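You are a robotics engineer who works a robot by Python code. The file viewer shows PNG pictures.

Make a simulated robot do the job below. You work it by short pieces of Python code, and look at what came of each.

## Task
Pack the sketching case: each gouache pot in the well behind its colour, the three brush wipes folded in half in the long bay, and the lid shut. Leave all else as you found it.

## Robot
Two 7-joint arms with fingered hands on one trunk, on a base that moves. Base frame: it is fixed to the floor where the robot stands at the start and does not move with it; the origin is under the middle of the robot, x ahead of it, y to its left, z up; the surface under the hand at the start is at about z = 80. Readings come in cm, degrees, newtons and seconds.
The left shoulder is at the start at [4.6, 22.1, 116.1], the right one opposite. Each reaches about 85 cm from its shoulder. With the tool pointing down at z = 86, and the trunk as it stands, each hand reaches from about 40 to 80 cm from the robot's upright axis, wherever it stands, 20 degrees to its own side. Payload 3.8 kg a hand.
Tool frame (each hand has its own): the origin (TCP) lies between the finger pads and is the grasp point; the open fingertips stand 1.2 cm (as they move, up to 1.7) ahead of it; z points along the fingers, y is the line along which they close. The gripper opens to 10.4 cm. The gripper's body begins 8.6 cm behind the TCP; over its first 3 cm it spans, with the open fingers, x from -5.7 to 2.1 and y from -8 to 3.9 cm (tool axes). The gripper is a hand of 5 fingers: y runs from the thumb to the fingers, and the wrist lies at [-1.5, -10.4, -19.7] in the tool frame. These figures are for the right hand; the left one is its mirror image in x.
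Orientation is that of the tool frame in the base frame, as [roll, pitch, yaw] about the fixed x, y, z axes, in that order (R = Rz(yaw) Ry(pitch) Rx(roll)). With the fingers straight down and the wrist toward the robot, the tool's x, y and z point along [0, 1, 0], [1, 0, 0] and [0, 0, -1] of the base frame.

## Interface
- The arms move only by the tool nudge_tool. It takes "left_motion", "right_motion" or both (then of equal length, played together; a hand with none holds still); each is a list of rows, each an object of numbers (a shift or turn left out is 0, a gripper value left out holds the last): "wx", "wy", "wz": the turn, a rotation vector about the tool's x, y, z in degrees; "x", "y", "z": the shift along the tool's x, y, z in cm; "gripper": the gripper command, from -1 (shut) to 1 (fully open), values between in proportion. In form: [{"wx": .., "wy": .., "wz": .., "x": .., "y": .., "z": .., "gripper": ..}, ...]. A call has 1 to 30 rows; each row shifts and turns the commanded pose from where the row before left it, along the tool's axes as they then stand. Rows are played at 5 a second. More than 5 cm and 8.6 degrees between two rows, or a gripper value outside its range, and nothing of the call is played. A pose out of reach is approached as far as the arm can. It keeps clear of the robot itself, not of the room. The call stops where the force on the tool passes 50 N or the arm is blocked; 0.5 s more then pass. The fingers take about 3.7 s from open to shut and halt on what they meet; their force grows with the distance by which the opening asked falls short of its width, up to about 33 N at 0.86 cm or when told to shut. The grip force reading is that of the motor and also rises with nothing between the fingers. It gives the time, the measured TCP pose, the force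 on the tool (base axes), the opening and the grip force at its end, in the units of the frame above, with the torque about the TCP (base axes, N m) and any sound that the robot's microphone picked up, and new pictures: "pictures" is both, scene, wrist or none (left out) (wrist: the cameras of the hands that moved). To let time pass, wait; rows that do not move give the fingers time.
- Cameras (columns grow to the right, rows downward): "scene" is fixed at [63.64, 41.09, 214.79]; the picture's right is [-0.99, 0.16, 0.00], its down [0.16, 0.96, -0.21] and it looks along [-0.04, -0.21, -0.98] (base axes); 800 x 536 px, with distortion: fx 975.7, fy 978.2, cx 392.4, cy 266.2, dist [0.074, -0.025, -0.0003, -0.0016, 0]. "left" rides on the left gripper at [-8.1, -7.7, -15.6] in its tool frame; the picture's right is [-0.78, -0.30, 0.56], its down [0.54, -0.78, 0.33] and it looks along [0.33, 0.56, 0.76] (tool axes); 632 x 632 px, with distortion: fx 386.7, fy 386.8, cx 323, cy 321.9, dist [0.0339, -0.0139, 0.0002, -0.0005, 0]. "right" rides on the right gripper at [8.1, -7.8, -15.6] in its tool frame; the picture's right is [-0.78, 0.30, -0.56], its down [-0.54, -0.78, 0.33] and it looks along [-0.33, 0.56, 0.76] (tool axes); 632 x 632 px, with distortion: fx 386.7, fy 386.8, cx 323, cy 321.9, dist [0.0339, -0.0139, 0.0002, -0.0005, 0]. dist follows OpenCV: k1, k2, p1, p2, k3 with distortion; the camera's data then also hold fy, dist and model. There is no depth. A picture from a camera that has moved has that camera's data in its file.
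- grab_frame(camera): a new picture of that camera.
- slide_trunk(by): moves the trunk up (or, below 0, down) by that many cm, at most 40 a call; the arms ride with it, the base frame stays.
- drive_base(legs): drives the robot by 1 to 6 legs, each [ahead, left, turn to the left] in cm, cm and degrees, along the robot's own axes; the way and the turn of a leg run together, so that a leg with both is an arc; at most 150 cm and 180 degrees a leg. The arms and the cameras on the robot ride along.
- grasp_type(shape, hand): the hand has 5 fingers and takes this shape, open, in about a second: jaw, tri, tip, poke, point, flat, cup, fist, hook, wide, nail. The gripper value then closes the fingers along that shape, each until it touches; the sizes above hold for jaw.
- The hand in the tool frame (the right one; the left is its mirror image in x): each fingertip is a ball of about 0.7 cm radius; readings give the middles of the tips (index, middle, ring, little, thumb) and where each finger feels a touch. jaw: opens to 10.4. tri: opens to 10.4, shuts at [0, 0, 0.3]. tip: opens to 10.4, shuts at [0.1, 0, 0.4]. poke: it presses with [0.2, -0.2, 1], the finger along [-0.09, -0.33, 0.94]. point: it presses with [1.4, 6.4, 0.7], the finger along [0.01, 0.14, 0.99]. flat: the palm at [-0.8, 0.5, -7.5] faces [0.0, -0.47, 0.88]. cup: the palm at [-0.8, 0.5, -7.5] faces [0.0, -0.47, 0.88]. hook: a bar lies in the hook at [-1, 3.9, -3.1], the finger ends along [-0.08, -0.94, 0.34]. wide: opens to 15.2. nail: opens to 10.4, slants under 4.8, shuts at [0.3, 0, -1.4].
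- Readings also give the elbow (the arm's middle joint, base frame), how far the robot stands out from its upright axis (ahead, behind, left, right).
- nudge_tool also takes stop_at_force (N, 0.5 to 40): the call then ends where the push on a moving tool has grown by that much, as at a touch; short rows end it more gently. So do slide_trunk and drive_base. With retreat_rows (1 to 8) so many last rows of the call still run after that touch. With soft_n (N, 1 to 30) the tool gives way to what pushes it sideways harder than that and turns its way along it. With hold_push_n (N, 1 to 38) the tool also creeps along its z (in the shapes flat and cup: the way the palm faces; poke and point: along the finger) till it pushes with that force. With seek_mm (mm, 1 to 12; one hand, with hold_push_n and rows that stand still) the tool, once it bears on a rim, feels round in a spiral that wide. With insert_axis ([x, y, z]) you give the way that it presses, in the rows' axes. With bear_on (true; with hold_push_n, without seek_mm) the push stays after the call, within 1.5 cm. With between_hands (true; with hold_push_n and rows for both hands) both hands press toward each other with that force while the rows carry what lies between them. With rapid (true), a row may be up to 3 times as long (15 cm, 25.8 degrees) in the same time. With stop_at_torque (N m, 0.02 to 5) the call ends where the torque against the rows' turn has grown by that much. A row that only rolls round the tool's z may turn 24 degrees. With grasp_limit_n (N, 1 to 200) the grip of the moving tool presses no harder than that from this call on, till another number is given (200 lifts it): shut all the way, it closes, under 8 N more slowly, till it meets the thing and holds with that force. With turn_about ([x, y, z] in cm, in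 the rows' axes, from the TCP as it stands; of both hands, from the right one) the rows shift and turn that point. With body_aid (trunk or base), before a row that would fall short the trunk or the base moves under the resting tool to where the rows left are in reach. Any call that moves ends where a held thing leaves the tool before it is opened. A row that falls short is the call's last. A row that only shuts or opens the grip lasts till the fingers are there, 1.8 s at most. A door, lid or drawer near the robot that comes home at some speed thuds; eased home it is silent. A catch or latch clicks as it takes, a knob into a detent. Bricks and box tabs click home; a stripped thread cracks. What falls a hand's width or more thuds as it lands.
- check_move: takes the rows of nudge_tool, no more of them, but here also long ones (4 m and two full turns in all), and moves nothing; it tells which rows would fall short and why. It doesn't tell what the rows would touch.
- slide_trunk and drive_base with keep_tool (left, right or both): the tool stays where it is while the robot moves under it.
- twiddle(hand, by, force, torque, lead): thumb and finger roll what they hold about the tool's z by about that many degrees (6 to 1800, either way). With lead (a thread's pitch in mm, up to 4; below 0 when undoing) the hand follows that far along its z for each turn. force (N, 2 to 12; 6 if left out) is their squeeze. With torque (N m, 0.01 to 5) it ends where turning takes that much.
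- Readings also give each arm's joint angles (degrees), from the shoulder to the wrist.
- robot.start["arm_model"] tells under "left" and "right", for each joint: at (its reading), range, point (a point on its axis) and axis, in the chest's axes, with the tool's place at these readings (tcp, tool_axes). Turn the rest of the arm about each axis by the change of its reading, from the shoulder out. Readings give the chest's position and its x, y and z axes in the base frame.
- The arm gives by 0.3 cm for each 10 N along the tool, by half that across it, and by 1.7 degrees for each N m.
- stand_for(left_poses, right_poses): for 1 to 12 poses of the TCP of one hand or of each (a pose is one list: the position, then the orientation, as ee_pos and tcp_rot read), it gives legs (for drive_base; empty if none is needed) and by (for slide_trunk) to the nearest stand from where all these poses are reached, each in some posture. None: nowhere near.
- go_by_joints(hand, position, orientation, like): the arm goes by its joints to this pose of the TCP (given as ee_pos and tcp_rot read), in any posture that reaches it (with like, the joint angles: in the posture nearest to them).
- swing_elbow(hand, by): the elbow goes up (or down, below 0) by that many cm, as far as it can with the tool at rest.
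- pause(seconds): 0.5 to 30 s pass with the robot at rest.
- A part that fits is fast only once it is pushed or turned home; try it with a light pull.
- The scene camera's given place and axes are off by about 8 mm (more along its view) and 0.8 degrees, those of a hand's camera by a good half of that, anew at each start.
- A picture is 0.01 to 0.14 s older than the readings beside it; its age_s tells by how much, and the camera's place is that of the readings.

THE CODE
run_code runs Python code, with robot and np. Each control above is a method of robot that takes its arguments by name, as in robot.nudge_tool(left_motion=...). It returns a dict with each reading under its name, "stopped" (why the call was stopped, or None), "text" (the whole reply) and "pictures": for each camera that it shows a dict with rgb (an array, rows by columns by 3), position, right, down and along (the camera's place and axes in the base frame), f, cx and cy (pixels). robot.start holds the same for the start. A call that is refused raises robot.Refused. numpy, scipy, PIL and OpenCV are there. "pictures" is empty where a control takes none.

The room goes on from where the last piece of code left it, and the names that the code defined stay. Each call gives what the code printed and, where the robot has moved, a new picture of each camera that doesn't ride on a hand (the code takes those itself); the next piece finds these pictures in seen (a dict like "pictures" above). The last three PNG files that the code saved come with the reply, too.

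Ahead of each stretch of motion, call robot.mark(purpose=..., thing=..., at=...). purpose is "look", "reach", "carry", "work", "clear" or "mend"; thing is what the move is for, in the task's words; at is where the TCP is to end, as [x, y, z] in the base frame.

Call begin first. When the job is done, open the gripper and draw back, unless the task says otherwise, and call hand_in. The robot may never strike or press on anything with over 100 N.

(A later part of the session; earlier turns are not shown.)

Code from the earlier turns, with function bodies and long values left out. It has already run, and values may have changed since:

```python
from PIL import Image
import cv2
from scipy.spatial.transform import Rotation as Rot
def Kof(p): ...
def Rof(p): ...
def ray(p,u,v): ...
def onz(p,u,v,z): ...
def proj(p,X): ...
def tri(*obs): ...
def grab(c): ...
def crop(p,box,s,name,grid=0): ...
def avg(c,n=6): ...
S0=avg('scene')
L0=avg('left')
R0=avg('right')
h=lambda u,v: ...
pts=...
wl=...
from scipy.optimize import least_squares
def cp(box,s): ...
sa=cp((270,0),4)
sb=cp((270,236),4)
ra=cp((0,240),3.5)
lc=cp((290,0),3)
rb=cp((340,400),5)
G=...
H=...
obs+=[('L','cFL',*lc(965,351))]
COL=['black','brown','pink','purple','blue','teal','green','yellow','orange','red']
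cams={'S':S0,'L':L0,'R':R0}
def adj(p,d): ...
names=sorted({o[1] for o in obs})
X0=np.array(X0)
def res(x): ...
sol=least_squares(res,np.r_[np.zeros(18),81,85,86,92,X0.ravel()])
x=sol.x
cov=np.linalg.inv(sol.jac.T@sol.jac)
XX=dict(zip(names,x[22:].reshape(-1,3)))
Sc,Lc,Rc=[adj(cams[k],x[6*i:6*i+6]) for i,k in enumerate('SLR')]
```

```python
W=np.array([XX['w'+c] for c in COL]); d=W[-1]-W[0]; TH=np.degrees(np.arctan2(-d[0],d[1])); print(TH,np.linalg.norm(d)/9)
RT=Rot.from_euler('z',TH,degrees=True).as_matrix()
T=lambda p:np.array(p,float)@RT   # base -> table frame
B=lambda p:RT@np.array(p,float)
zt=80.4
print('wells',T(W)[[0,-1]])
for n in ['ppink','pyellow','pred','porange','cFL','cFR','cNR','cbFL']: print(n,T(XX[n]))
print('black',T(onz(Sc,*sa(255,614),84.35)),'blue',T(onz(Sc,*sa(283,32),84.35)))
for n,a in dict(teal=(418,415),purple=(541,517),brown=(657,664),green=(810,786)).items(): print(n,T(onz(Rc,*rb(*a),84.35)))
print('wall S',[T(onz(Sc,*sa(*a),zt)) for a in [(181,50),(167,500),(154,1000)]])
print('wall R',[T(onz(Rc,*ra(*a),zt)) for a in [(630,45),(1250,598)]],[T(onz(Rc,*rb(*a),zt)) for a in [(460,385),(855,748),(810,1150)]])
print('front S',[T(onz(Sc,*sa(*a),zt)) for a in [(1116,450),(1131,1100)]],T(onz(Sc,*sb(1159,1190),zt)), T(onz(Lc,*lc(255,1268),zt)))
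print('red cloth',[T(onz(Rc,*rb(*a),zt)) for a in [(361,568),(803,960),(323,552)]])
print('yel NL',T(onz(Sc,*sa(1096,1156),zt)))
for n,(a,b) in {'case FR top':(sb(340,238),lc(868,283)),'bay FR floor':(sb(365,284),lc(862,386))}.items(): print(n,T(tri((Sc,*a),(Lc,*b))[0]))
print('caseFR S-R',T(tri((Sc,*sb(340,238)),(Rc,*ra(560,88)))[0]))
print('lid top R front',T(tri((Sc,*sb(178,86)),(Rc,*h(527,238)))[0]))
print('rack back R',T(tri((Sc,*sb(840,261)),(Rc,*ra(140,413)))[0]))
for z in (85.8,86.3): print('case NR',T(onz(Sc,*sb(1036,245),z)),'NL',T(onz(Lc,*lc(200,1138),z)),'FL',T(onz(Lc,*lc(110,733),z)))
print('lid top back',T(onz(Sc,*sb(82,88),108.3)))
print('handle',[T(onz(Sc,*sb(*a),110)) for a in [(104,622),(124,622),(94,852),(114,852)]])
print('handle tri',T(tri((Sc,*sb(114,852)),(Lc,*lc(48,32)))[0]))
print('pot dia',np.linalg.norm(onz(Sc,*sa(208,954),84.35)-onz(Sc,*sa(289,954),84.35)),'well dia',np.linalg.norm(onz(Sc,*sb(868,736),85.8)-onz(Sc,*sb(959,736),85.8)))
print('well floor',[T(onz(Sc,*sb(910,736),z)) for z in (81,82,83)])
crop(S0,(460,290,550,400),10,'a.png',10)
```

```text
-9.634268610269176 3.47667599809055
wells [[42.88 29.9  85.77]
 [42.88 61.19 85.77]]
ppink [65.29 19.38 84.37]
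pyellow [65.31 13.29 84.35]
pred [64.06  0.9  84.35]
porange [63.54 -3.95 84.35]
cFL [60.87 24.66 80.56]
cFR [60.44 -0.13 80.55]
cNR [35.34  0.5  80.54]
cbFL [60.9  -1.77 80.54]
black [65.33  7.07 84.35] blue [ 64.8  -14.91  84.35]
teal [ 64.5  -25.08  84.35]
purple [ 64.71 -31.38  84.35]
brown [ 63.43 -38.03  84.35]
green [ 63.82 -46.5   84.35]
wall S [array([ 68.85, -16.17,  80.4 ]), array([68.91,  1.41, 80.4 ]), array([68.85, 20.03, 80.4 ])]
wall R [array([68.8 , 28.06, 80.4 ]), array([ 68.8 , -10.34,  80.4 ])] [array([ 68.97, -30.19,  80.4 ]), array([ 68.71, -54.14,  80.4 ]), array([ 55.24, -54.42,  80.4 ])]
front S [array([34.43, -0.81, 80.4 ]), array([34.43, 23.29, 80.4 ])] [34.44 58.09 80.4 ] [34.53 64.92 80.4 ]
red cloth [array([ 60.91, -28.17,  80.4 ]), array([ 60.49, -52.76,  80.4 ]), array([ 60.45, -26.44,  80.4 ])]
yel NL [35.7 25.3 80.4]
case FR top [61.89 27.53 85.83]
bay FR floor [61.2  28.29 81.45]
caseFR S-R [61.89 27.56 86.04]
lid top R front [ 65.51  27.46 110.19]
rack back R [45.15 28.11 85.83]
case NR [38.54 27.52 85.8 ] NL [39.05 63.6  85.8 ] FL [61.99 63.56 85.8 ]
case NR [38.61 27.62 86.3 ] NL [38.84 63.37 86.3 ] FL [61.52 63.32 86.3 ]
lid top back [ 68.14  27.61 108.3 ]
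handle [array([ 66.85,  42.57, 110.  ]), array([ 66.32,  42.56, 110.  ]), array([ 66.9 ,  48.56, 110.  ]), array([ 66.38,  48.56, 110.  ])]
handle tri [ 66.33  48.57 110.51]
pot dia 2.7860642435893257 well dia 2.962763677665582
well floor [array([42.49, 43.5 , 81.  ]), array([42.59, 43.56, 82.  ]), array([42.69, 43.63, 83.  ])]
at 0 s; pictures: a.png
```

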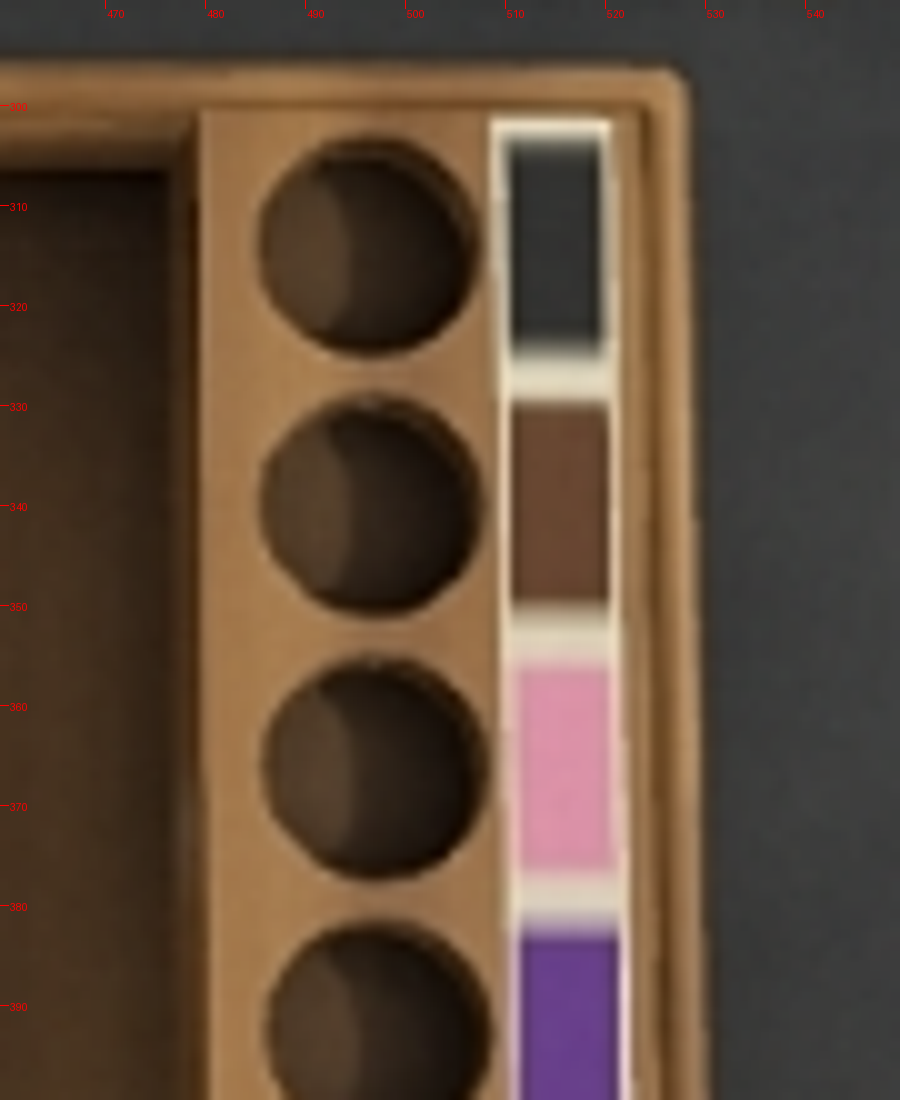

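```python
POT={'pink':(65.29,19.38),'yellow':(65.31,13.29),'black':(65.33,7.07),'red':(64.06,0.9),'orange':(63.54,-3.95),'blue':(64.8,-14.91),'teal':(64.5,-25.08),'purple':(64.71,-31.38),'brown':(63.43,-38.03),'green':(63.82,-46.5)}
WELL={c:(42.88,29.9+3.4767*i) for i,c in enumerate(COL)}
robot.mark(purpose='reach',thing='pink gouache pot',at=[float(v) for v in B([*POT['pink'],83.5])])
r=robot.grasp_type(shape='tip',hand='left')
print(r['text'])
L1=avg('left',3); S1=avg('scene',3)
crop(L1,(0,0,632,632),2,'a.png',40)
crop(S1,(580,400,800,536),5,'b.png',20)
```

```text
t: 0.9
left_ee_pos: [35.99, 47.69, 112.69]
left_tcp_rot: [-179.8, 0.1, 90.5]
left_force: [0.1, -0.1, 0.0]
left_torque: [0.02, 0.0, 0.01]
left_opening: 10.35
left_grasp_force: 0.0
left_shape: tip
left_fingertips: [[0.01, 5.73, 0.32], [0.89, -0.39, -4.14], [2.48, -0.79, -4.97], [3.61, -0.91, -5.59], [-0.03, -5.91, 0.23]]
left_joint angles: [-20.5, 70.6, 71.1, 116.1, 84.7, -98.4, 8.2]
left_elbow: [2.19, 50.6, 109.39]
right_ee_pos: [46.36, 5.16, 117.41]
right_tcp_rot: [-179.9, -0.3, 90.4]
right_force: [-0.1, -0.2, -0.2]
right_torque: [0.03, -0.03, 0.01]
right_opening: 10.38
right_grasp_force: 0.1
right_shape: jaw
right_fingertips: [[0.62, 5.74, 0.29], [-1.17, 5.96, 0.43], [-2.84, 5.95, 0.02], [-4.36, 5.64, -1.85], [-0.03, -5.91, 0.18]]
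right_joint angles: [120.6, 16.7, -78.8, 97.0, -102.0, 98.1, -102.1]
right_elbow: [30.81, -27.72, 128.0]
trunk travel left (down, up): [-23.8, 21.9]
robot x, y, heading: [-0.19, -0.22, -0.1]
stands out: [54.0, 32.0, 56.0, 34.0]
chest position: [0.67, 0.03, 116.56]
chest axes: [[0.992, 0.0, -0.1262], [0.0, 1.0, -0.0001], [0.1262, 0.0001, 0.992]]
at 1 s; pictures: scene, a.png, b.png
```

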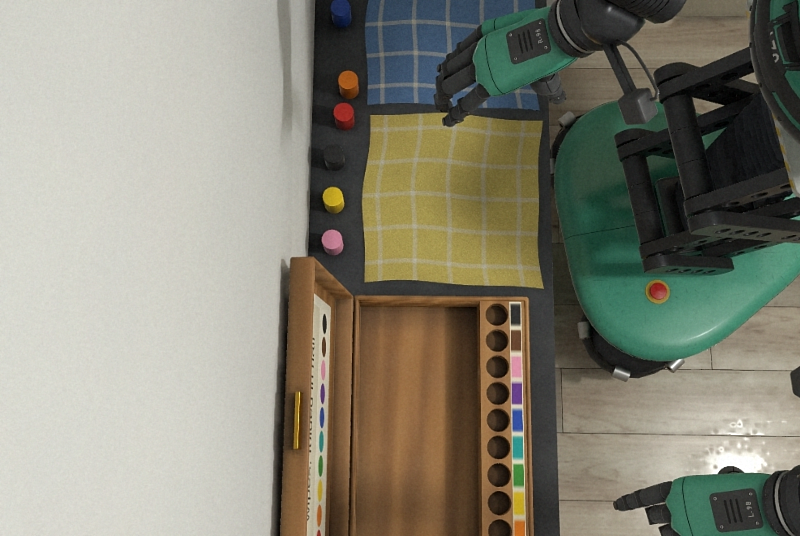

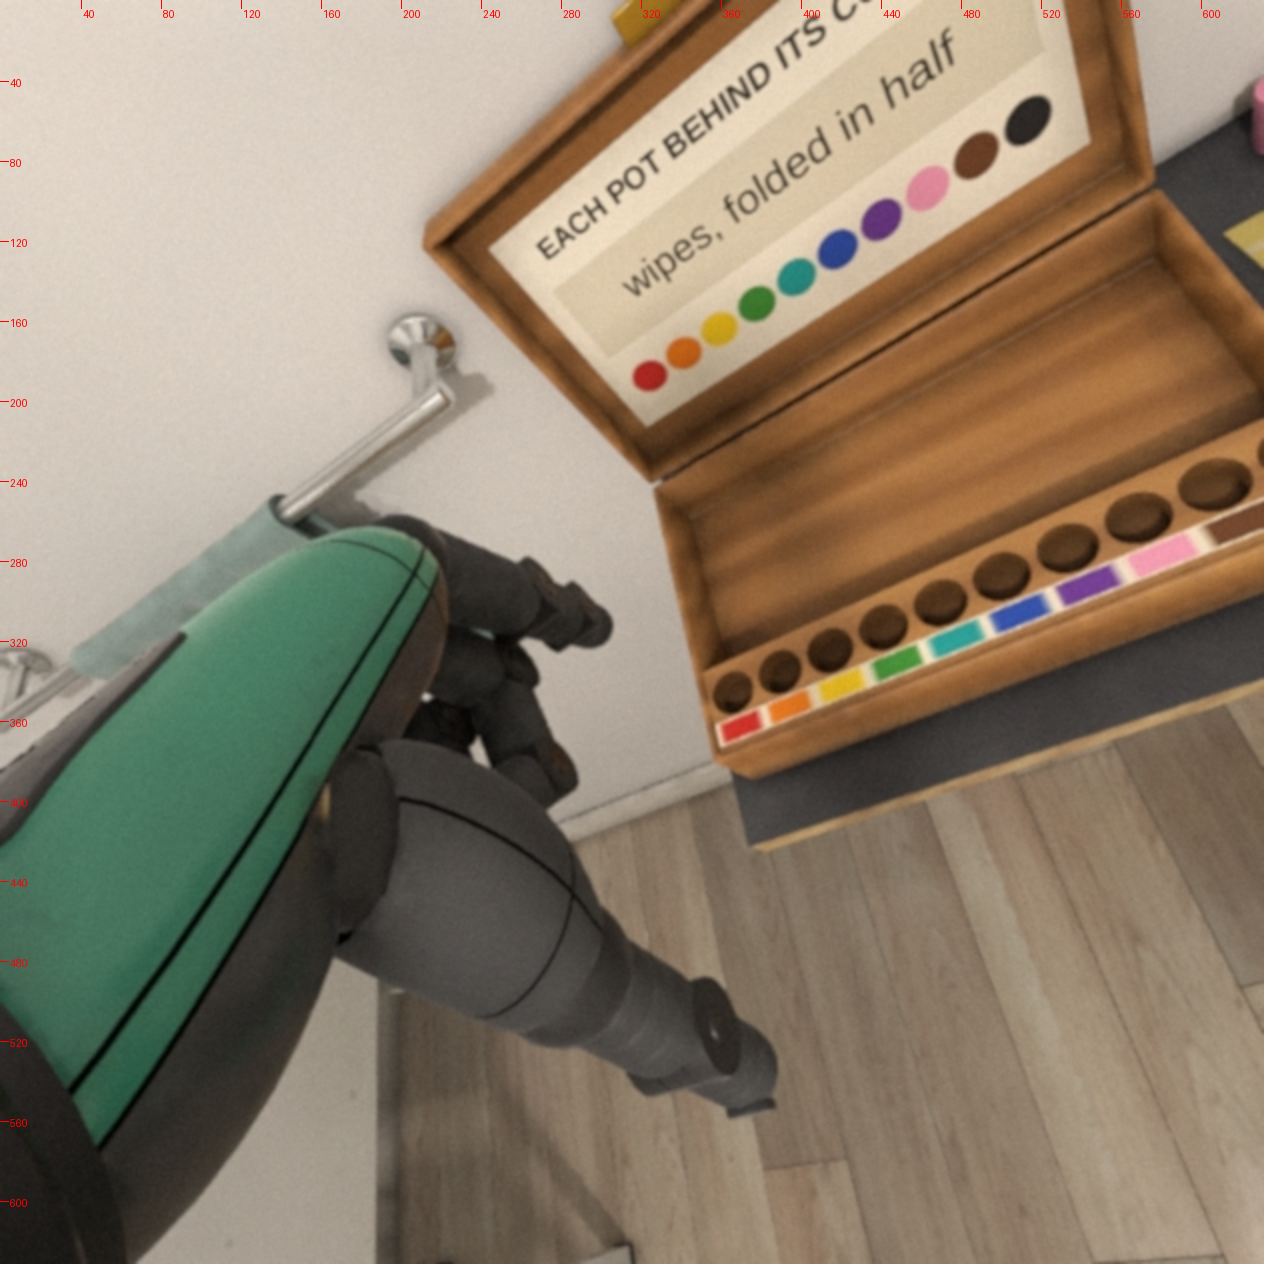

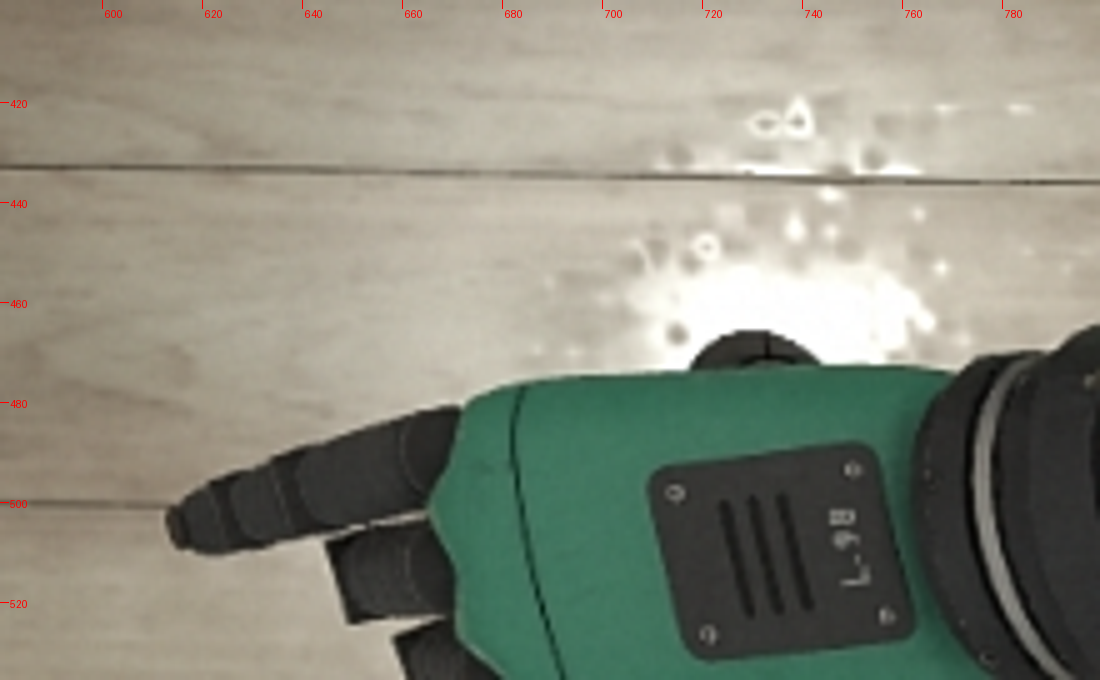

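```python
ST=r
R00=np.array([[0,1,0],[1,0,0],[0,0,-1.]]).T
def ori(hand,psi,lam,pit=0):
    s=1 if hand=='right' else -1
    return RT@Rot.from_euler('z',s*psi,degrees=True).as_matrix()@R00@Rot.from_euler('x',-pit,degrees=True).as_matrix()@Rot.from_euler('y',-s*lam,degrees=True).as_matrix()
def eul(R): return [float(v) for v in Rot.from_matrix(R).as_euler('xyz',degrees=True)]
def pose(hand,st=None):
    st=st or ST
    return np.array(st[hand+'_ee_pos'],float),Rot.from_euler('xyz',st[hand+'_tcp_rot'],degrees=True).as_matrix()
def P6(p,R): return [float(v) for v in p]+eul(R)
print(T(ori('left',0,0,20)[:,2]),T(ori('left',60,35)[:,2]),T(ori('right',60,35)[:,2]))
def handpts(hand,o=4.4):
    s=-1 if hand=='right' else 1
    P=np.array([[0,o/2+.7,.3,.75],[-.2,o/2+1.5,-1.7,.85],[-.5,4.3,-4.2,.95],[-1.1,2.6,-8.6,1.2],[1.1,3.2,-4.6,.95],[3,2.9,-5.2,.9],[4.6,2.2,-6.2,.85],[4.6,1.8,-9.5,1.2],[4,-5,-14,2],[1.5,-10.4,-19.7,5],[0,-o/2-.7,.25,.75],[0,-4,-2.5,1],[-.3,-4.8,-6,1.3],[-.5,-4,-10,2],[-8.1,-7.7,-15.6,3.5]])
    P[:,0]*=s; return P
def supp(hand,R,n,o=4.4):
    P=handpts(hand,o); v=(P[:,:3]@R.T)@B(n)+P[:,3]; return round(float(v.max()),2),int(v.argmax())
for psi,lam,pit in [(60,35,0),(55,35,0),(50,35,0),(45,35,0),(45,30,0),(40,30,0),(30,30,0),(45,25,0),(45,30,8),(30,20,10)]:
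    print(psi,lam,pit,supp('left',ori('left',psi,lam,pit),[1,0,0]),supp('right',ori('right',psi,lam,pit),[0,-1,0]))
RP=[P6(B([*POT[c],83.5]),ori('right',45,30)) for c in ['green','blue']]+[P6(B([*WELL[c],91]),ori('right',35,30)) for c in ['green','brown']]
LP=[P6(B([*POT[c],83.5]),ori('left',50,33)) for c in ['orange','pink']]+[P6(B([*WELL[c],91]),ori('left',0,33)) for c in ['red','black']]
print(robot.stand_for(left_poses=LP)['text'])
print(robot.stand_for(right_poses=RP)['text'])
print(robot.stand_for(left_poses=LP,right_poses=RP)['text'])
AM=robot.start['arm_model']
def fk(hand,q,st=None):
    st=st or ST; m=AM[hand]; M=np.eye(4); pts=[]
    for i in range(7):
        pts.append((M@np.r_[m['point'][i],1])[:3])
        a=np.array(m['axis'][i]);a=a/np.linalg.norm(a);R=Rot.from_rotvec(a*np.radians(q[i]-m['at'][i])).as_matrix();p=np.array(m['point'][i])
        A=np.eye(4);A[:3,:3]=R;A[:3,3]=p-R@p;M=M@A
    C=np.array(st['chest axes']).T;c=np.array(st['chest position'])
    return C@(M@np.r_[m['tcp'],1])[:3]+c, C@M[:3,:3]@np.array(m['tool_axes']).T, np.array(pts)@C.T+c
for hd in ['left','right']:
    p,R,J=fk(hd,ST[hd+'_joint angles']);print(p,eul(R));print(J)
```

```text
[ 0.34 -0.   -0.94] [ 0.5   0.29 -0.82] [ 0.5  -0.29 -0.82]
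60 35 0 (2.35, 0) (8.97, 9)
55 35 0 (2.55, 0) (7.74, 9)
50 35 0 (2.75, 0) (6.49, 9)
45 35 0 (2.92, 0) (5.23, 9)
45 30 0 (3.03, 6) (6.31, 9)
40 30 0 (3.12, 5) (5.13, 9)
30 30 0 (3.54, 1) (2.79, 9)
45 25 0 (3.5, 6) (7.43, 9)
45 30 8 (2.91, 0) (7.99, 9)
30 20 10 (3.39, 1) (7.16, 9)
legs: [[0.0, -7.5, 0.0]]
by: -10.0
legs: [[15.0, 15.0, 0.0], [0.0, 0.0, 15.0]]
by: -10.0
legs: None
by: None
[ 35.96  47.7  112.73] [-179.74381884089485, 0.14849533381573388, 90.52894898619203]
[[  4.61  15.22 116.09]
 [  4.61  22.12 116.09]
 [  3.26  30.39 113.51]
 [  2.18  50.59 109.39]
 [ 10.01  52.12 116.82]
 [ 25.59  49.16 132.51]
 [ 28.88  49.18 128.09]]
[ 46.27   5.2  117.43] [-179.88134615757923, -0.26097673585370446, 90.48070891764806]
[[  4.62 -15.19 116.08]
 [  4.62 -22.1  116.08]
 [ 12.32 -24.61 119.4 ]
 [ 30.83 -27.7  128.03]
 [ 34.25 -18.06 131.78]
 [ 35.89   3.52 137.17]
 [ 39.18   3.57 132.78]]
at 1 s; pictures: scene
```

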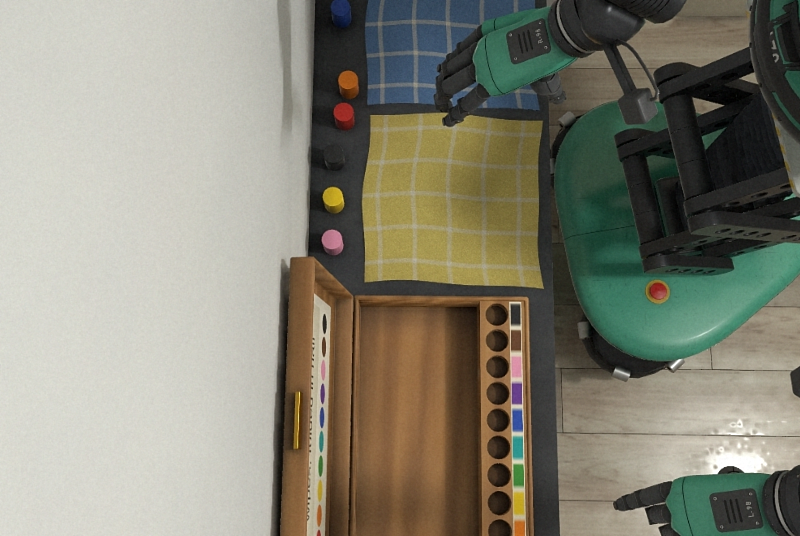

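```python
from scipy.spatial.transform import Slerp
def rel(p0,R0,p1,R1,g=None):
    d=R0.T@(p1-p0); w=np.degrees(Rot.from_matrix(R0.T@R1).as_rotvec())
    row=dict(x=float(d[0]),y=float(d[1]),z=float(d[2]),wx=float(w[0]),wy=float(w[1]),wz=float(w[2]))
    if g is not None: row['gripper']=float(np.clip(g,-1,1))
    return row
def chk(hand,poses):
    p,R=pose(hand);rows=[]
    for q,Q in poses: rows.append(rel(p,R,q,Q));p,R=q,Q
    return robot.check_move(**{hand+'_motion':rows})['text']
for c,psi,lam in [('pink',55,35),('black',55,35),('red',50,33),('orange',50,33),('orange',55,25),('blue',55,30)]:
    print(c,chk('left',[(B([*POT[c],83.5]),ori('left',psi,lam))]))
for c,psi,lam in [('red',0,33),('black',0,33)]:
    print('w',c,chk('left',[(B([*WELL[c],91]),ori('left',psi,lam))]))
for c,psi,lam in [('green',40,30),('brown',45,30),('blue',50,30),('orange',50,30),('pink',55,35)]:
    print(c,chk('right',[(B([*POT[c],83.5]),ori('right',psi,lam))]))
for c,psi,lam in [('black',40,30),('brown',40,30)]:
    print('w',c,chk('right',[(B([*WELL[c],91]),ori('right',psi,lam))]))
def ikall(hand,p,R,st=None,n=25):
    m=AM[hand];lo,hi=np.array(m['range']).T;out=[];rng=np.random.default_rng(0)
    for k in range(n):
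        q0=rng.uniform(lo,hi)
        def f(q):
            a,A,_=fk(hand,q,st);return np.r_[a-p,20*Rot.from_matrix(A.T@R).as_rotvec()]
        s=least_squares(f,q0,bounds=(lo,hi),max_nfev=40)
        if s.cost<1e-3: out.append(s.x)
    return out
```

```text
pink every row is in reach
left fingertips at the last pose, as now bent (base frame): [[70.2, 2.9, 83.3], [65.9, 7.8, 87.5], [66.5, 8.5, 89.1], [66.9, 8.8, 90.2], [65.1, 13.5, 83.4]]
black left hand would fall short: row 1 (row 1: joint 1, 2 at its end (1 is at the shoulder); short by 14.3 cm and 15.0 degrees; another posture of the arm reaches the last pose; with body_aid the robot looks for a place from which the rows are in reach)
left fingertips at the last pose, as now bent (base frame): [[68.2, -9.2, 83.3], [63.9, -4.4, 87.5], [64.5, -3.7, 89.1], [64.9, -3.3, 90.2], [63.1, 1.4, 83.4]]
red every row is in reach
left fingertips at the last pose, as now bent (base frame): [[66.3, -14.8, 83.3], [61.7, -10.3, 87.6], [62.3, -9.5, 89.1], [62.8, -9.1, 90.2], [60.4, -4.8, 83.4]]
orange every row is in reach
left fingertips at the last pose, as now bent (base frame): [[65.0, -19.5, 83.3], [60.4, -15.0, 87.6], [61.0, -14.2, 89.1], [61.4, -13.8, 90.2], [59.0, -9.4, 83.4]]
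orange left hand would fall short: row 1 (row 1: joint 1, 2 at its end (1 is at the shoulder); short by 20.9 cm and 19.0 degrees; another posture of the arm reaches the last pose; with body_aid the robot looks for a place from which the rows are in reach)
left fingertips at the last pose, as now bent (base frame): [[64.5, -19.8, 83.3], [60.9, -14.6, 87.8], [61.7, -13.8, 89.2], [62.3, -13.4, 90.2], [59.5, -9.2, 83.4]]
blue left hand would fall short: row 1 (row 1: the arm would meet the other arm; short by 34.2 cm and 29.0 degrees; the last pose is in reach with the trunk moved by -15.0 cm; with body_aid the robot looks for a place from which the rows are in reach)
left fingertips at the last pose, as now bent (base frame): [[63.9, -30.8, 83.3], [59.9, -25.8, 87.7], [60.7, -25.0, 89.2], [61.2, -24.6, 90.3], [58.9, -20.2, 83.4]]
w red every row is in reach
left fingertips at the last pose, as now bent (base frame): [[58.3, 52.3, 90.8], [51.9, 51.7, 95.1], [51.6, 52.6, 96.6], [51.6, 53.2, 97.7], [46.7, 54.2, 90.9]]
w black every row is in reach
left fingertips at the last pose, as now bent (base frame): [[53.0, 21.4, 90.8], [46.6, 20.8, 95.1], [46.4, 21.8, 96.6], [46.4, 22.4, 97.7], [41.4, 23.4, 90.9]]
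green right hand would fall short: row 1 (row 1: joint 3, 7 at its end (1 is at the shoulder); short by 14.3 cm and 9.0 degrees; another posture of the arm reaches the last pose; with body_aid the robot looks for a place from which the rows are in reach)
right fingertips at the last pose, as now bent (base frame): [[60.0, -53.3, 83.0], [60.8, -54.6, 83.8], [61.5, -55.6, 85.0], [61.5, -56.0, 87.4], [50.1, -59.6, 83.4]]
brown right hand would fall short: row 1 (row 1: joint 3, 7 at its end (1 is at the shoulder); short by 5.0 cm and 4.0 degrees; another posture of the arm reaches the last pose; with body_aid the robot looks for a place from which the rows are in reach)
right fingertips at the last pose, as now bent (base frame): [[60.7, -44.5, 83.0], [61.7, -45.6, 83.8], [62.4, -46.7, 85.0], [62.4, -47.1, 87.4], [51.4, -51.6, 83.4]]
blue every row is in reach
right fingertips at the last pose, as now bent (base frame): [[65.6, -21.5, 83.0], [66.6, -22.6, 83.8], [67.5, -23.6, 84.9], [67.5, -24.0, 87.3], [57.0, -29.5, 83.4]]
orange every row is in reach
right fingertips at the last pose, as now bent (base frame): [[66.2, -10.5, 83.0], [67.2, -11.6, 83.7], [68.0, -12.6, 84.9], [68.1, -13.0, 87.3], [57.5, -18.4, 83.4]]
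pink every row is in reach
right fingertips at the last pose, as now bent (base frame): [[71.4, 12.5, 82.9], [72.5, 11.6, 83.8], [73.4, 10.8, 85.1], [73.3, 10.5, 87.6], [63.5, 3.9, 83.4]]
w black every row is in reach
right fingertips at the last pose, as now bent (base frame): [[52.1, 25.5, 90.5], [52.9, 24.3, 91.2], [53.6, 23.2, 92.4], [53.6, 22.8, 94.8], [42.2, 19.2, 90.8]]
w brown right hand would fall short: row 1 (row 1: joint 2 at its end (1 is at the shoulder); short by 4.4 cm and 6.0 degrees; no clear posture reaches the last pose from here; it does with the base 7.1 cm ahead and 7.1 to the left; it does with the tool turned by [13.0, 8.0, 0.0] degrees about the base axes; with body_aid the robot looks for a place from which the rows are in reach)
right fingertips at the last pose, as now bent (base frame): [[52.6, 29.0, 90.5], [53.5, 27.7, 91.2], [54.1, 26.6, 92.4], [54.1, 26.2, 94.8], [42.8, 22.6, 90.8]]
at 1 s; pictures: scene
```

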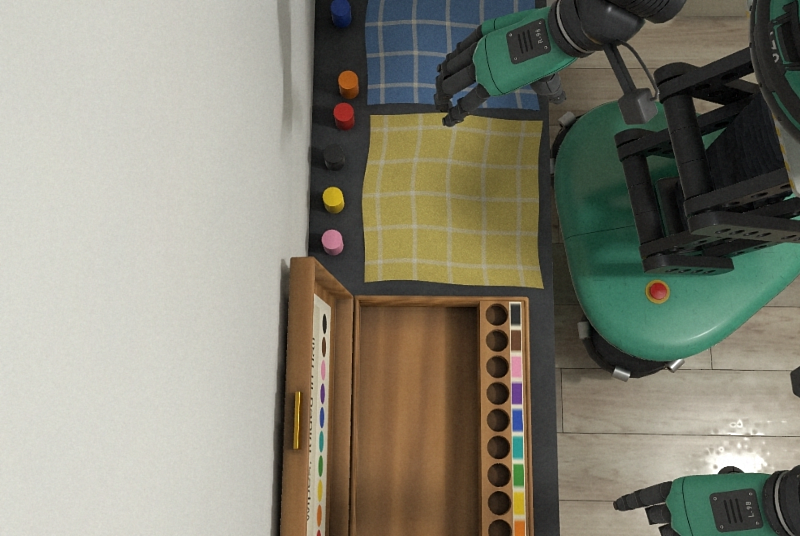

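```python
def mkst(xT,yT,hdT=0,dz=0):
    # predicted chest for a stand given in the table frame (heading relative to the table)
    Rz=Rot.from_euler('z',TH+hdT,degrees=True).as_matrix()
    C=Rz@np.array(robot.start['chest axes']).T
    return {'chest axes':C.T,'chest position':B([xT,yT,0])+Rz@np.array([0.86,0.25,116.56+dz])}
def ik(hand,p,R,q0,st=None,ez=None):
    m=AM[hand];lo,hi=np.array(m['range']).T
    def f(q):
        a,A,J=fk(hand,q,st);r=np.r_[a-p,20*Rot.from_matrix(A.T@R).as_rotvec(),1e-3*(q-q0)]
        if ez is not None: r=np.r_[r,0.1*(J[3][2]-ez)]
        return r
    s=least_squares(f,np.clip(q0,lo+.1,hi-.1),bounds=(lo,hi),max_nfev=60)
    return s.x,float(np.linalg.norm(s.fun[:6]))
qL=np.array([50,20,50,60,60,-60,30.]);qR=np.array([50,20,-50,60,-60,60,-30.])
def show(tag,hand,p,R,st=None,ezs=(96,104,112)):
    for ez in ezs:
        q,e=ik(hand,p,R,qL if hand=='left' else qR,st,ez)
        print(tag,q.round(0),'err %.2f'%e,'elbowT',T(fk(hand,q,st)[2][3]).round(0))
show('L pink','left',B([*POT['pink'],83.5]),ori('left',55,35))
show('L orange','left',B([*POT['orange'],83.5]),ori('left',50,30))
show('L wred','left',B([*WELL['red'],90]),ori('left',0,30))
show('L wblack','left',B([*WELL['black'],90]),ori('left',0,30))
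show('R green','right',B([*POT['green'],83.5]),ori('right',40,30))
show('R blue','right',B([*POT['blue'],83.5]),ori('right',50,30))
sB=mkst(2,20)
show('R wgreen','right',B([*WELL['green'],90]),ori('right',30,30),sB)
show('R wbrown','right',B([*WELL['brown'],90]),ori('right',20,30),sB)
```

```text
L pink [ 48.  16. -37.  76.  32. -53. -46.] err 0.00 elbowT [20. 32. 96.]
L pink [ 69.  29. -73.  76.  46. -40. -23.] err 0.00 elbowT [ 23.  38. 104.]
L pink [  90.   29. -106.   76.   53.  -27.   -3.] err 0.00 elbowT [ 25.  39. 112.]
L orange [ 45. -23. -28.  59.  -7. -57. -32.] err 0.01 elbowT [21. 13. 97.]
L orange [ 71.  -4. -78.  59.  29. -52.   2.] err 0.00 elbowT [ 28.  22. 104.]
L orange [  91.   -5. -109.   59.   50.  -40.   21.] err 0.00 elbowT [ 30.  22. 112.]
L wred [ 15.  44.  14. 100.  28. -71. -24.] err 0.00 elbowT [ 3. 44. 96.]
L wred [ 10.  65.   2. 100.  39. -60.  -6.] err 0.00 elbowT [ -0.  49. 104.]
L wred [ 21.  82. -21. 100.  46. -49.   8.] err 0.00 elbowT [ -0.  52. 112.]
L wblack [  32.   41.  -37.  128.    7. -100.   22.] err 0.00 elbowT [10. 42. 96.]
L wblack [ 54.  54. -60. 128.  20. -96.  40.] err 0.00 elbowT [ 12.  47. 104.]
L wblack [ 84.  58. -92. 128.  30. -89.  54.] err 0.00 elbowT [ 14.  48. 112.]
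R green [  19.   42.   15.   80. -130.   59.  118.] err 0.00 elbowT [ 19. -40.  96.]
R green [  16.   65.   -8.   80. -112.   41.  132.] err 0.00 elbowT [ 18. -46. 104.]
R green [ 54.  81. -65.  80. -96.  25. 139.] err 0.00 elbowT [ 19. -48. 112.]
R blue [ 35.  37. -29.  96.  29. -60. -21.] err 0.00 elbowT [ 24. -35.  96.]
R blue [ 56.  53. -60.  96.  36. -50.  -1.] err 0.00 elbowT [ 27. -40. 104.]
R blue [  86.   56. -100.   96.   40.  -39.   17.] err 0.00 elbowT [ 30. -40. 112.]
R wgreen [ 75. -23. -88.  75.  21. -89.  52.] err 5.22 elbowT [ 31.  12. 106.]
R wgreen [ 77. -23. -90.  74.  23. -89.  53.] err 5.21 elbowT [ 31.  12. 107.]
R wgreen [ 79. -23. -91.  74.  25. -88.  54.] err 5.21 elbowT [ 31.  12. 108.]
R wbrown [  49.  -13.  -71.   94.  -12. -114.   33.] err 0.00 elbowT [26.  7. 96.]
R wbrown [  72.   -8.  -86.   94.   19. -112.   55.] err 0.00 elbowT [ 33.   5. 104.]
R wbrown [  90.   -9.  -98.   94.   41. -104.   70.] err 0.00 elbowT [ 35.   6. 112.]
at 1 s; pictures: none, as the robot has not moved
```

```python
pL,RL=pose('left')
for nm,(u,v),zz in [('idx tip',(613,504),0),('mid PIP',(645,509),-4.6),('mid PIP2',(649,524),-4.6),('ring PIP',(658.5,528),-5.2),('knuckle',(665,503),-8.6)]:
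    print(nm,RL.T@(onz(Sc,u,v,pL[2]-zz)-pL))
for psi,lam in [(-60,-15),(-55,-15),(-50,-15),(-50,-20),(-45,-15),(-45,-10),(-35,-15)]:
    R_=ori('right',psi,lam);print(psi,lam,supp('right',R_,[1,0,0]),supp('right',R_,[0,-1,0]))
qR=np.array([50,20,-50,60,30,-50,0.])
show('R green A','right',B([*POT['green'],83.5]),ori('right',-45,-15))
sB=mkst(2,22,0)
show('R brown B','right',B([*POT['brown'],83.5]),ori('right',-50,-15),sB)
show('R blue B','right',B([*POT['blue'],83.5]),ori('right',-55,-18),sB)
show('R wgreen','right',B([*WELL['green'],89]),ori('right',30,-15),sB)
show('R wbrown','right',B([*WELL['brown'],89]),ori('right',20,-15),sB)
pR1=B([55,-40,98]);RR1=ori('right',-40,-15)
show('R ready','right',pR1,RR1,None,(104,108,112))
```

```text
idx tip [-0.5   6.63 -0.02]
mid PIP [ 0.18  4.66 -4.62]
mid PIP2 [ 1.58  4.59 -4.62]
ring PIP [ 2.03  3.93 -5.22]
knuckle [-0.32  3.66 -8.61]
-60 -15 (2.93, 14) (6.21, 7)
-55 -15 (2.92, 2) (6.63, 7)
-50 -15 (3.25, 2) (7.02, 7)
-50 -20 (2.97, 2) (7.45, 7)
-45 -15 (3.56, 2) (7.35, 7)
-45 -10 (3.82, 2) (6.84, 7)
-35 -15 (4.13, 2) (7.89, 7)
R green A [ 22.  41.  11.  81.  22. -68.  46.] err 0.00 elbowT [ 20. -39.  96.]
R green A [ 23.  64. -15.  81.  40. -57.  65.] err 0.00 elbowT [ 19. -46. 104.]
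R green A [ 63.  78. -73.  81.  52. -45.  80.] err 0.00 elbowT [ 21. -47. 112.]
R brown B [ 49.  27.  27.  53.   5. -62.  17.] err 0.05 elbowT [ 26. -14.  99.]
R brown B [ 49.  53. -25.  53.  44. -52.  43.] err 0.00 elbowT [ 21. -23. 104.]
R brown B [ 82.  64. -94.  53.  75. -36.  56.] err 0.00 elbowT [ 22. -25. 112.]
R blue B [ 35.  36. -18.  87.  12. -75.  74.] err 0.00 elbowT [ 21. -16.  96.]
R blue B [ 53.  54. -52.  87.  29. -68.  94.] err 0.00 elbowT [ 22. -22. 104.]
R blue B [ 85.  59. -97.  87.  42. -59. 109.] err 0.00 elbowT [ 24. -23. 112.]
R wgreen [ 46. -18. -58.  82.  14. -78.  42.] err 0.00 elbowT [25. 12. 96.]
R wgreen [ 71.  -9. -80.  82.  37. -68.  65.] err 0.00 elbowT [ 33.   7. 104.]
R wgreen [ 90.  -8. -97.  82.  52. -56.  78.] err 0.00 elbowT [ 35.   7. 112.]
R wbrown [ 50.  17. -63. 116.  26. -83.  60.] err 0.00 elbowT [27. -6. 96.]
R wbrown [ 71.  24. -81. 116.  36. -73.  76.] err 0.00 elbowT [ 32.  -9. 104.]
R wbrown [ 90.  24. -98. 116.  43. -63.  89.] err 0.00 elbowT [ 34.  -9. 112.]
R ready [ -1.  64.  25. 114.  45. -84.  63.] err 0.00 elbowT [ 14. -47. 104.]
R ready [-12.  72.  31. 114.  50. -78.  68.] err 0.00 elbowT [ 13. -49. 108.]
R ready [-32.  78.  46. 114.  55. -72.  73.] err 0.00 elbowT [ 12. -50. 112.]
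at 1 s; pictures: none, as the robot has not moved
```

```python
s0=mkst(0,0)
for y in (-30,-10,12):
    show(f'R cloth {y}','right',B([48,y,81]),ori('right',10,0,0),s0,(98,104))
qnow=np.array(ST['right_joint angles'])
def jpath(hand,q0,q1,st=None,n=11):
    out=[]
    for t in np.linspace(0,1,n):
        p,R,J=fk(hand,q0+(q1-q0)*t,st); P=handpts(hand,10.4); X=T(P[:,:3]@R.T+p)
        out.append(np.r_[T(p),(X[:,0]+P[:,3]).max(),(X[:,1]-P[:,3]).min(),(X[:,2]-P[:,3]).min(),T(J[3])])
    return np.array(out)
for tgt,psi,ez in [([55,-36,96],-40,98),([45,-25,98],-10,102),([42,-20,100],0,104)]:
    q1,e=ik('right',B(tgt),ori('right',psi,-15),qR,None,ez);print(tgt,q1.round(0),e);print(jpath('right',qnow,q1).round(0))
print(chk('right',[(B([55,-36,96]),ori('right',-40,-15)),(B([*POT['green'],83.5]),ori('right',-45,-15))]))
```

```text
R cloth -30 [  6.  53.  -8. 115.  42. -62.  17.] err 0.00 elbowT [  7. -45.  98.]
R cloth -30 [ 13.  67. -22. 115.  46. -53.  28.] err 0.00 elbowT [  9. -48. 104.]
R cloth -10 [ 41.  43. -56. 117.  24. -74.  51.] err 0.00 elbowT [ 19. -40.  98.]
R cloth -10 [ 61.  49. -77. 117.  30. -68.  64.] err 0.00 elbowT [ 22. -42. 104.]
R cloth 12 [ 58.   7. -75.  91.  17. -83.  66.] err 0.00 elbowT [ 28. -23.  98.]
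R cloth 12 [ 73.   9. -91.  91.  30. -77.  79.] err 0.00 elbowT [ 32. -23. 104.]
[55, -36, 96] [ 10.  50.  17. 118.  32. -92.  59.] 0.0005847421065017436
[[ 45.  13. 117.  52.   4. 116.  35. -22. 128.]
 [ 39.  20. 119.  46.   2. 116.  37. -24. 123.]
 [ 35.  23. 127.  47.  -2. 122.  37. -25. 118.]
 [ 38.  20. 136.  53.  -7. 127.  37. -27. 113.]
 [ 46.  12. 143.  58. -11. 125.  35. -29. 109.]
 [ 57.   1. 142.  60. -16. 121.  33. -32. 105.]
 [ 66. -10. 136.  67. -22. 116.  30. -34. 102.]
 [ 70. -20. 125.  72. -27. 113.  27. -36.  99.]
 [ 69. -28. 113.  73. -32. 108.  23. -39.  98.]
 [ 63. -33. 103.  69. -39.  99.  19. -41.  97.]
 [ 55. -36.  96.  61. -44.  95.  16. -43.  98.]]
[45, -25, 98] [-15.  58.  34. 140.  56. -83.  52.] 0.0008589376017998589
[[ 45.  13. 117.  52.   4. 116.  35. -22. 128.]
 [ 37.  20. 118.  44.   1. 115.  37. -24. 122.]
 [ 32.  21. 126.  46.  -4. 121.  37. -26. 116.]
 [ 34.  17. 135.  52.  -9. 125.  36. -29. 110.]
 [ 42.   9. 141.  56. -14. 122.  33. -32. 105.]
 [ 52.  -1. 140.  55. -20. 118.  30. -34. 101.]
 [ 59. -11. 133.  61. -25. 113.  26. -37.  99.]
 [ 62. -17. 123.  64. -29. 111.  21. -40.  98.]
 [ 60. -22. 113.  64. -32. 107.  17. -43.  98.]
 [ 54. -24. 104.  60. -34. 100.  13. -45.  99.]
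 [ 45. -25.  98.  52. -35.  97.  10. -47. 102.]]
[42, -20, 100] [-10.  63.  31. 144.  65. -84.  52.] 0.6226107120477712
[[ 45.  13. 117.  52.   4. 116.  35. -22. 128.]
 [ 36.  19. 118.  44.   1. 115.  37. -24. 122.]
 [ 32.  21. 126.  45.  -4. 121.  37. -27. 116.]
 [ 34.  16. 136.  51.  -9. 126.  36. -30. 111.]
 [ 41.   8. 141.  54. -14. 123.  33. -32. 106.]
 [ 50.  -1. 141.  54. -20. 119.  30. -35. 103.]
 [ 57.  -9. 135.  60. -24. 115.  26. -38. 100.]
 [ 60. -15. 125.  61. -28. 113.  22. -41.  99.]
 [ 58. -18. 115.  62. -31. 110.  18. -44. 100.]
 [ 52. -19. 106.  58. -32. 103.  14. -46. 101.]
 [ 42. -20. 100.  50. -32.  99.  12. -48. 104.]]
every row is in reach
right fingertips at the last pose, as now bent (base frame): [[59.1, -60.9, 83.4], [57.8, -61.9, 82.9], [56.4, -62.9, 82.8], [54.7, -63.9, 84.3], [51.8, -51.7, 83.4]]
at 1 s; pictures: scene
```

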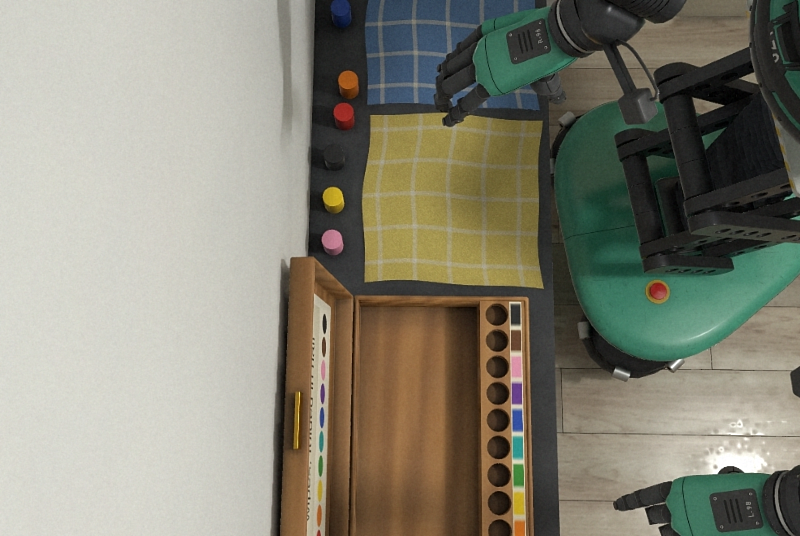

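```python
gv=lambda o:2*o/10.4-1
def bez(P,t):
    P=[np.array(p,float) for p in P]
    while len(P)>1: P=[a*(1-t)+b*t for a,b in zip(P[:-1],P[1:])]
    return P[0]
def curve(p0,R0,ctrl,R1,rspan=(0,1),N=200):
    # Bezier from p0 through control points (last = goal); the turn is spread over rspan of the way
    ps=np.array([bez([p0]+list(ctrl),t) for t in np.linspace(0,1,N)])
    s=np.r_[0,np.cumsum(np.linalg.norm(np.diff(ps,axis=0),axis=1))]
    u=s/s[-1] if s[-1]>1e-6 else np.linspace(0,1,N)
    f=np.clip((u-rspan[0])/(rspan[1]-rspan[0]),0,1)
    w=Rot.from_matrix(R0.T@R1).as_rotvec()
    cost=np.r_[0,np.cumsum(np.maximum(np.diff(s)/4.6,np.degrees(np.linalg.norm(w))*np.diff(f)/8.0))]
    return dict(ps=ps,f=f,w=w,R0=R0,cost=cost)
def prof(n):
    v=np.ones(n)
    if n>=6: v[0]=v[-1]=.35;v[1]=v[-2]=.7
    elif n>=3: v[0]=v[-1]=.55
    return np.r_[0,np.cumsum(v)]/v.sum(),v.sum()
def nrows(c,speed=1):
    n=1
    while prof(n)[1]*speed<c['cost'][-1]: n+=1
    return n
def sample(c,n):
    u=prof(n)[0]*c['cost'][-1];out=[]
    for x in u:
        p=np.array([np.interp(x,c['cost'],c['ps'][:,k]) for k in range(3)]);f=np.interp(x,c['cost'],c['f'])
        out.append((p,c['R0']@Rot.from_rotvec(c['w']*f).as_matrix()))
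    return out
def torows(ps,g=None):
    gs=g if isinstance(g,(list,np.ndarray)) else [g]*(len(ps)-1)
    return [rel(*a,*b,gg) for a,b,gg in zip(ps[:-1],ps[1:],gs)]
def plan(speed=1,n=None,**hands):
    cs={hd:curve(*pose(hd),a['ctrl'],a.get('R',pose(hd)[1]),a.get('rspan',(0,1))) for hd,a in hands.items()}
    n=n or max(nrows(c,speed) for c in cs.values())
    global LASTP
    LASTP={hd:sample(c,n) for hd,c in cs.items()}
    return {hd+'_motion':torows(LASTP[hd],hands[hd].get('g')) for hd in hands}
def brief(r,hands=('left','right')):
    print('t',r['t'],'stopped:',r['stopped'],'base',r['robot x, y, heading'],'chest',r['chest position'],'out',r['stands out'])
    for hd in hands:
        print(' ',hd,'T',T(r[hd+'_ee_pos']),'rot',r[hd+'_tcp_rot'],'F',r[hd+'_force'],'open',r[hd+'_opening'],'grip',r[hd+'_grasp_force'],'elbT',T(r[hd+'_elbow']).round(0),'q',np.round(r[hd+'_joint angles']))
    known=('t:','left_ee','left_tcp','left_force','left_torque','left_opening','left_grasp','left_shape','left_fingertips','left_joint','left_elbow','right_ee','right_tcp','right_force','right_torque','right_opening','right_grasp','right_shape','right_fingertips','right_joint','right_elbow','trunk travel','robot x','stands out','chest')
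    for l in r['text'].split('\n'):
        if not l.startswith(known): print('  >',l)
def do(m,**k):
    global ST
    ST=robot.nudge_tool(**m,**k); brief(ST,[hd for hd in ('left','right') if hd+'_motion' in m]); return ST
def mark(purpose,thing,at): robot.mark(purpose=purpose,thing=thing,at=[round(float(v),1) for v in at])
m=plan(left=dict(ctrl=[B([45,30,100]),B([61.5,-3.95,89.5])],R=ori('left',50,28),g=gv(4.4)),right=dict(ctrl=[B([57,-10,108]),B([58,-28,97])],R=ori('right',-35,-12),g=gv(4.4)))
print(len(m['left_motion']));print(robot.check_move(**m)['text'])
```

```text
18
every row is in reach
left fingertips at the last pose, as now bent (base frame): [[62.9, -19.2, 89.3], [58.6, -14.5, 93.7], [59.3, -13.6, 95.2], [59.9, -13.2, 96.2], [57.0, -9.1, 89.4]]
right fingertips at the last pose, as now bent (base frame): [[57.1, -40.9, 96.9], [56.0, -42.2, 96.5], [54.8, -43.4, 96.5], [53.3, -44.6, 98.0], [48.3, -33.1, 96.9]]
at 1 s; pictures: scene
```

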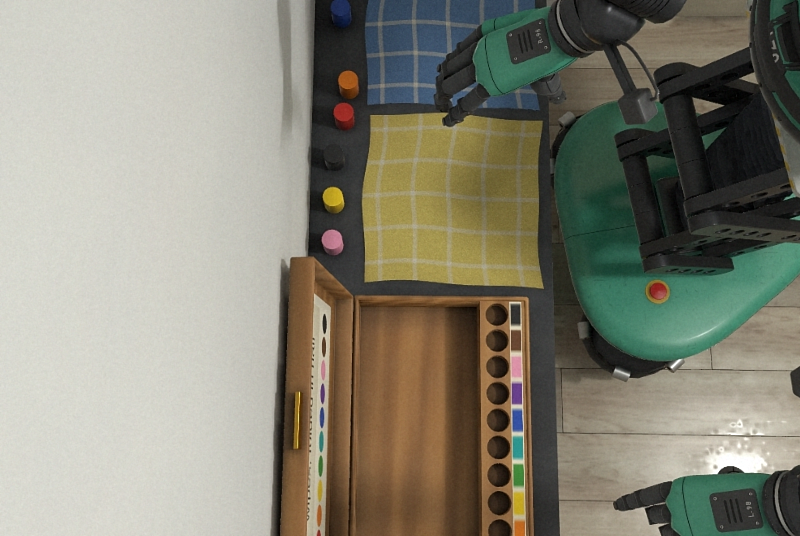

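```python
mark('reach','orange gouache pot',B([61.5,-3.95,89.5]))
ST=robot.grasp_type(shape='tip',hand='right')
do(m)
print(ST['left_fingertips'],ST['right_fingertips'])
L2=avg('left');R2=avg('right');S2=avg('scene');ST2=ST
crop(L2,(0,0,632,632),2,'a.png',40);crop(R2,(0,0,632,632),2,'b.png',40)
```

```text
t 7.0 stopped: None base [-0.19, -0.22, -0.1] chest [0.7, 0.02, 116.49] out [64.0, 32.0, 30.0, 57.0]
  left T [61.43 -4.03 89.57] rot [-179.8, -28.1, 30.2] F [0.4, -0.2, -0.1] open 4.38 grip 0.1 elbT [ 27.  23. 103.] q [ 68.  -2. -66.  71.  27. -64.  -3.]
  right T [ 58.   -28.04  97.02] rot [-179.9, -12.0, 45.4] F [0.5, 0.7, 0.6] open 4.38 grip 0.1 elbT [ 21. -48. 116.] q [  97.   80.  -89.  115. -126.   74.  -91.]
  > left joints allow a turn about the tool's z of: [50.0, -70.0]
  > right joints allow a turn about the tool's z of: [290.0, -50.0]
[[-0.01, 2.91, 0.4], [0.88, -0.43, -4.75], [2.54, -0.72, -5.56], [3.62, -0.79, -6.25], [-0.02, -3.0, 0.25]] [[-0.04, 2.93, 0.43], [-0.9, -0.41, -4.7], [-2.54, -0.7, -5.51], [-3.59, -0.79, -6.11], [-0.04, -3.07, 0.29]]
at 7 s; pictures: scene, a.png, b.png
```

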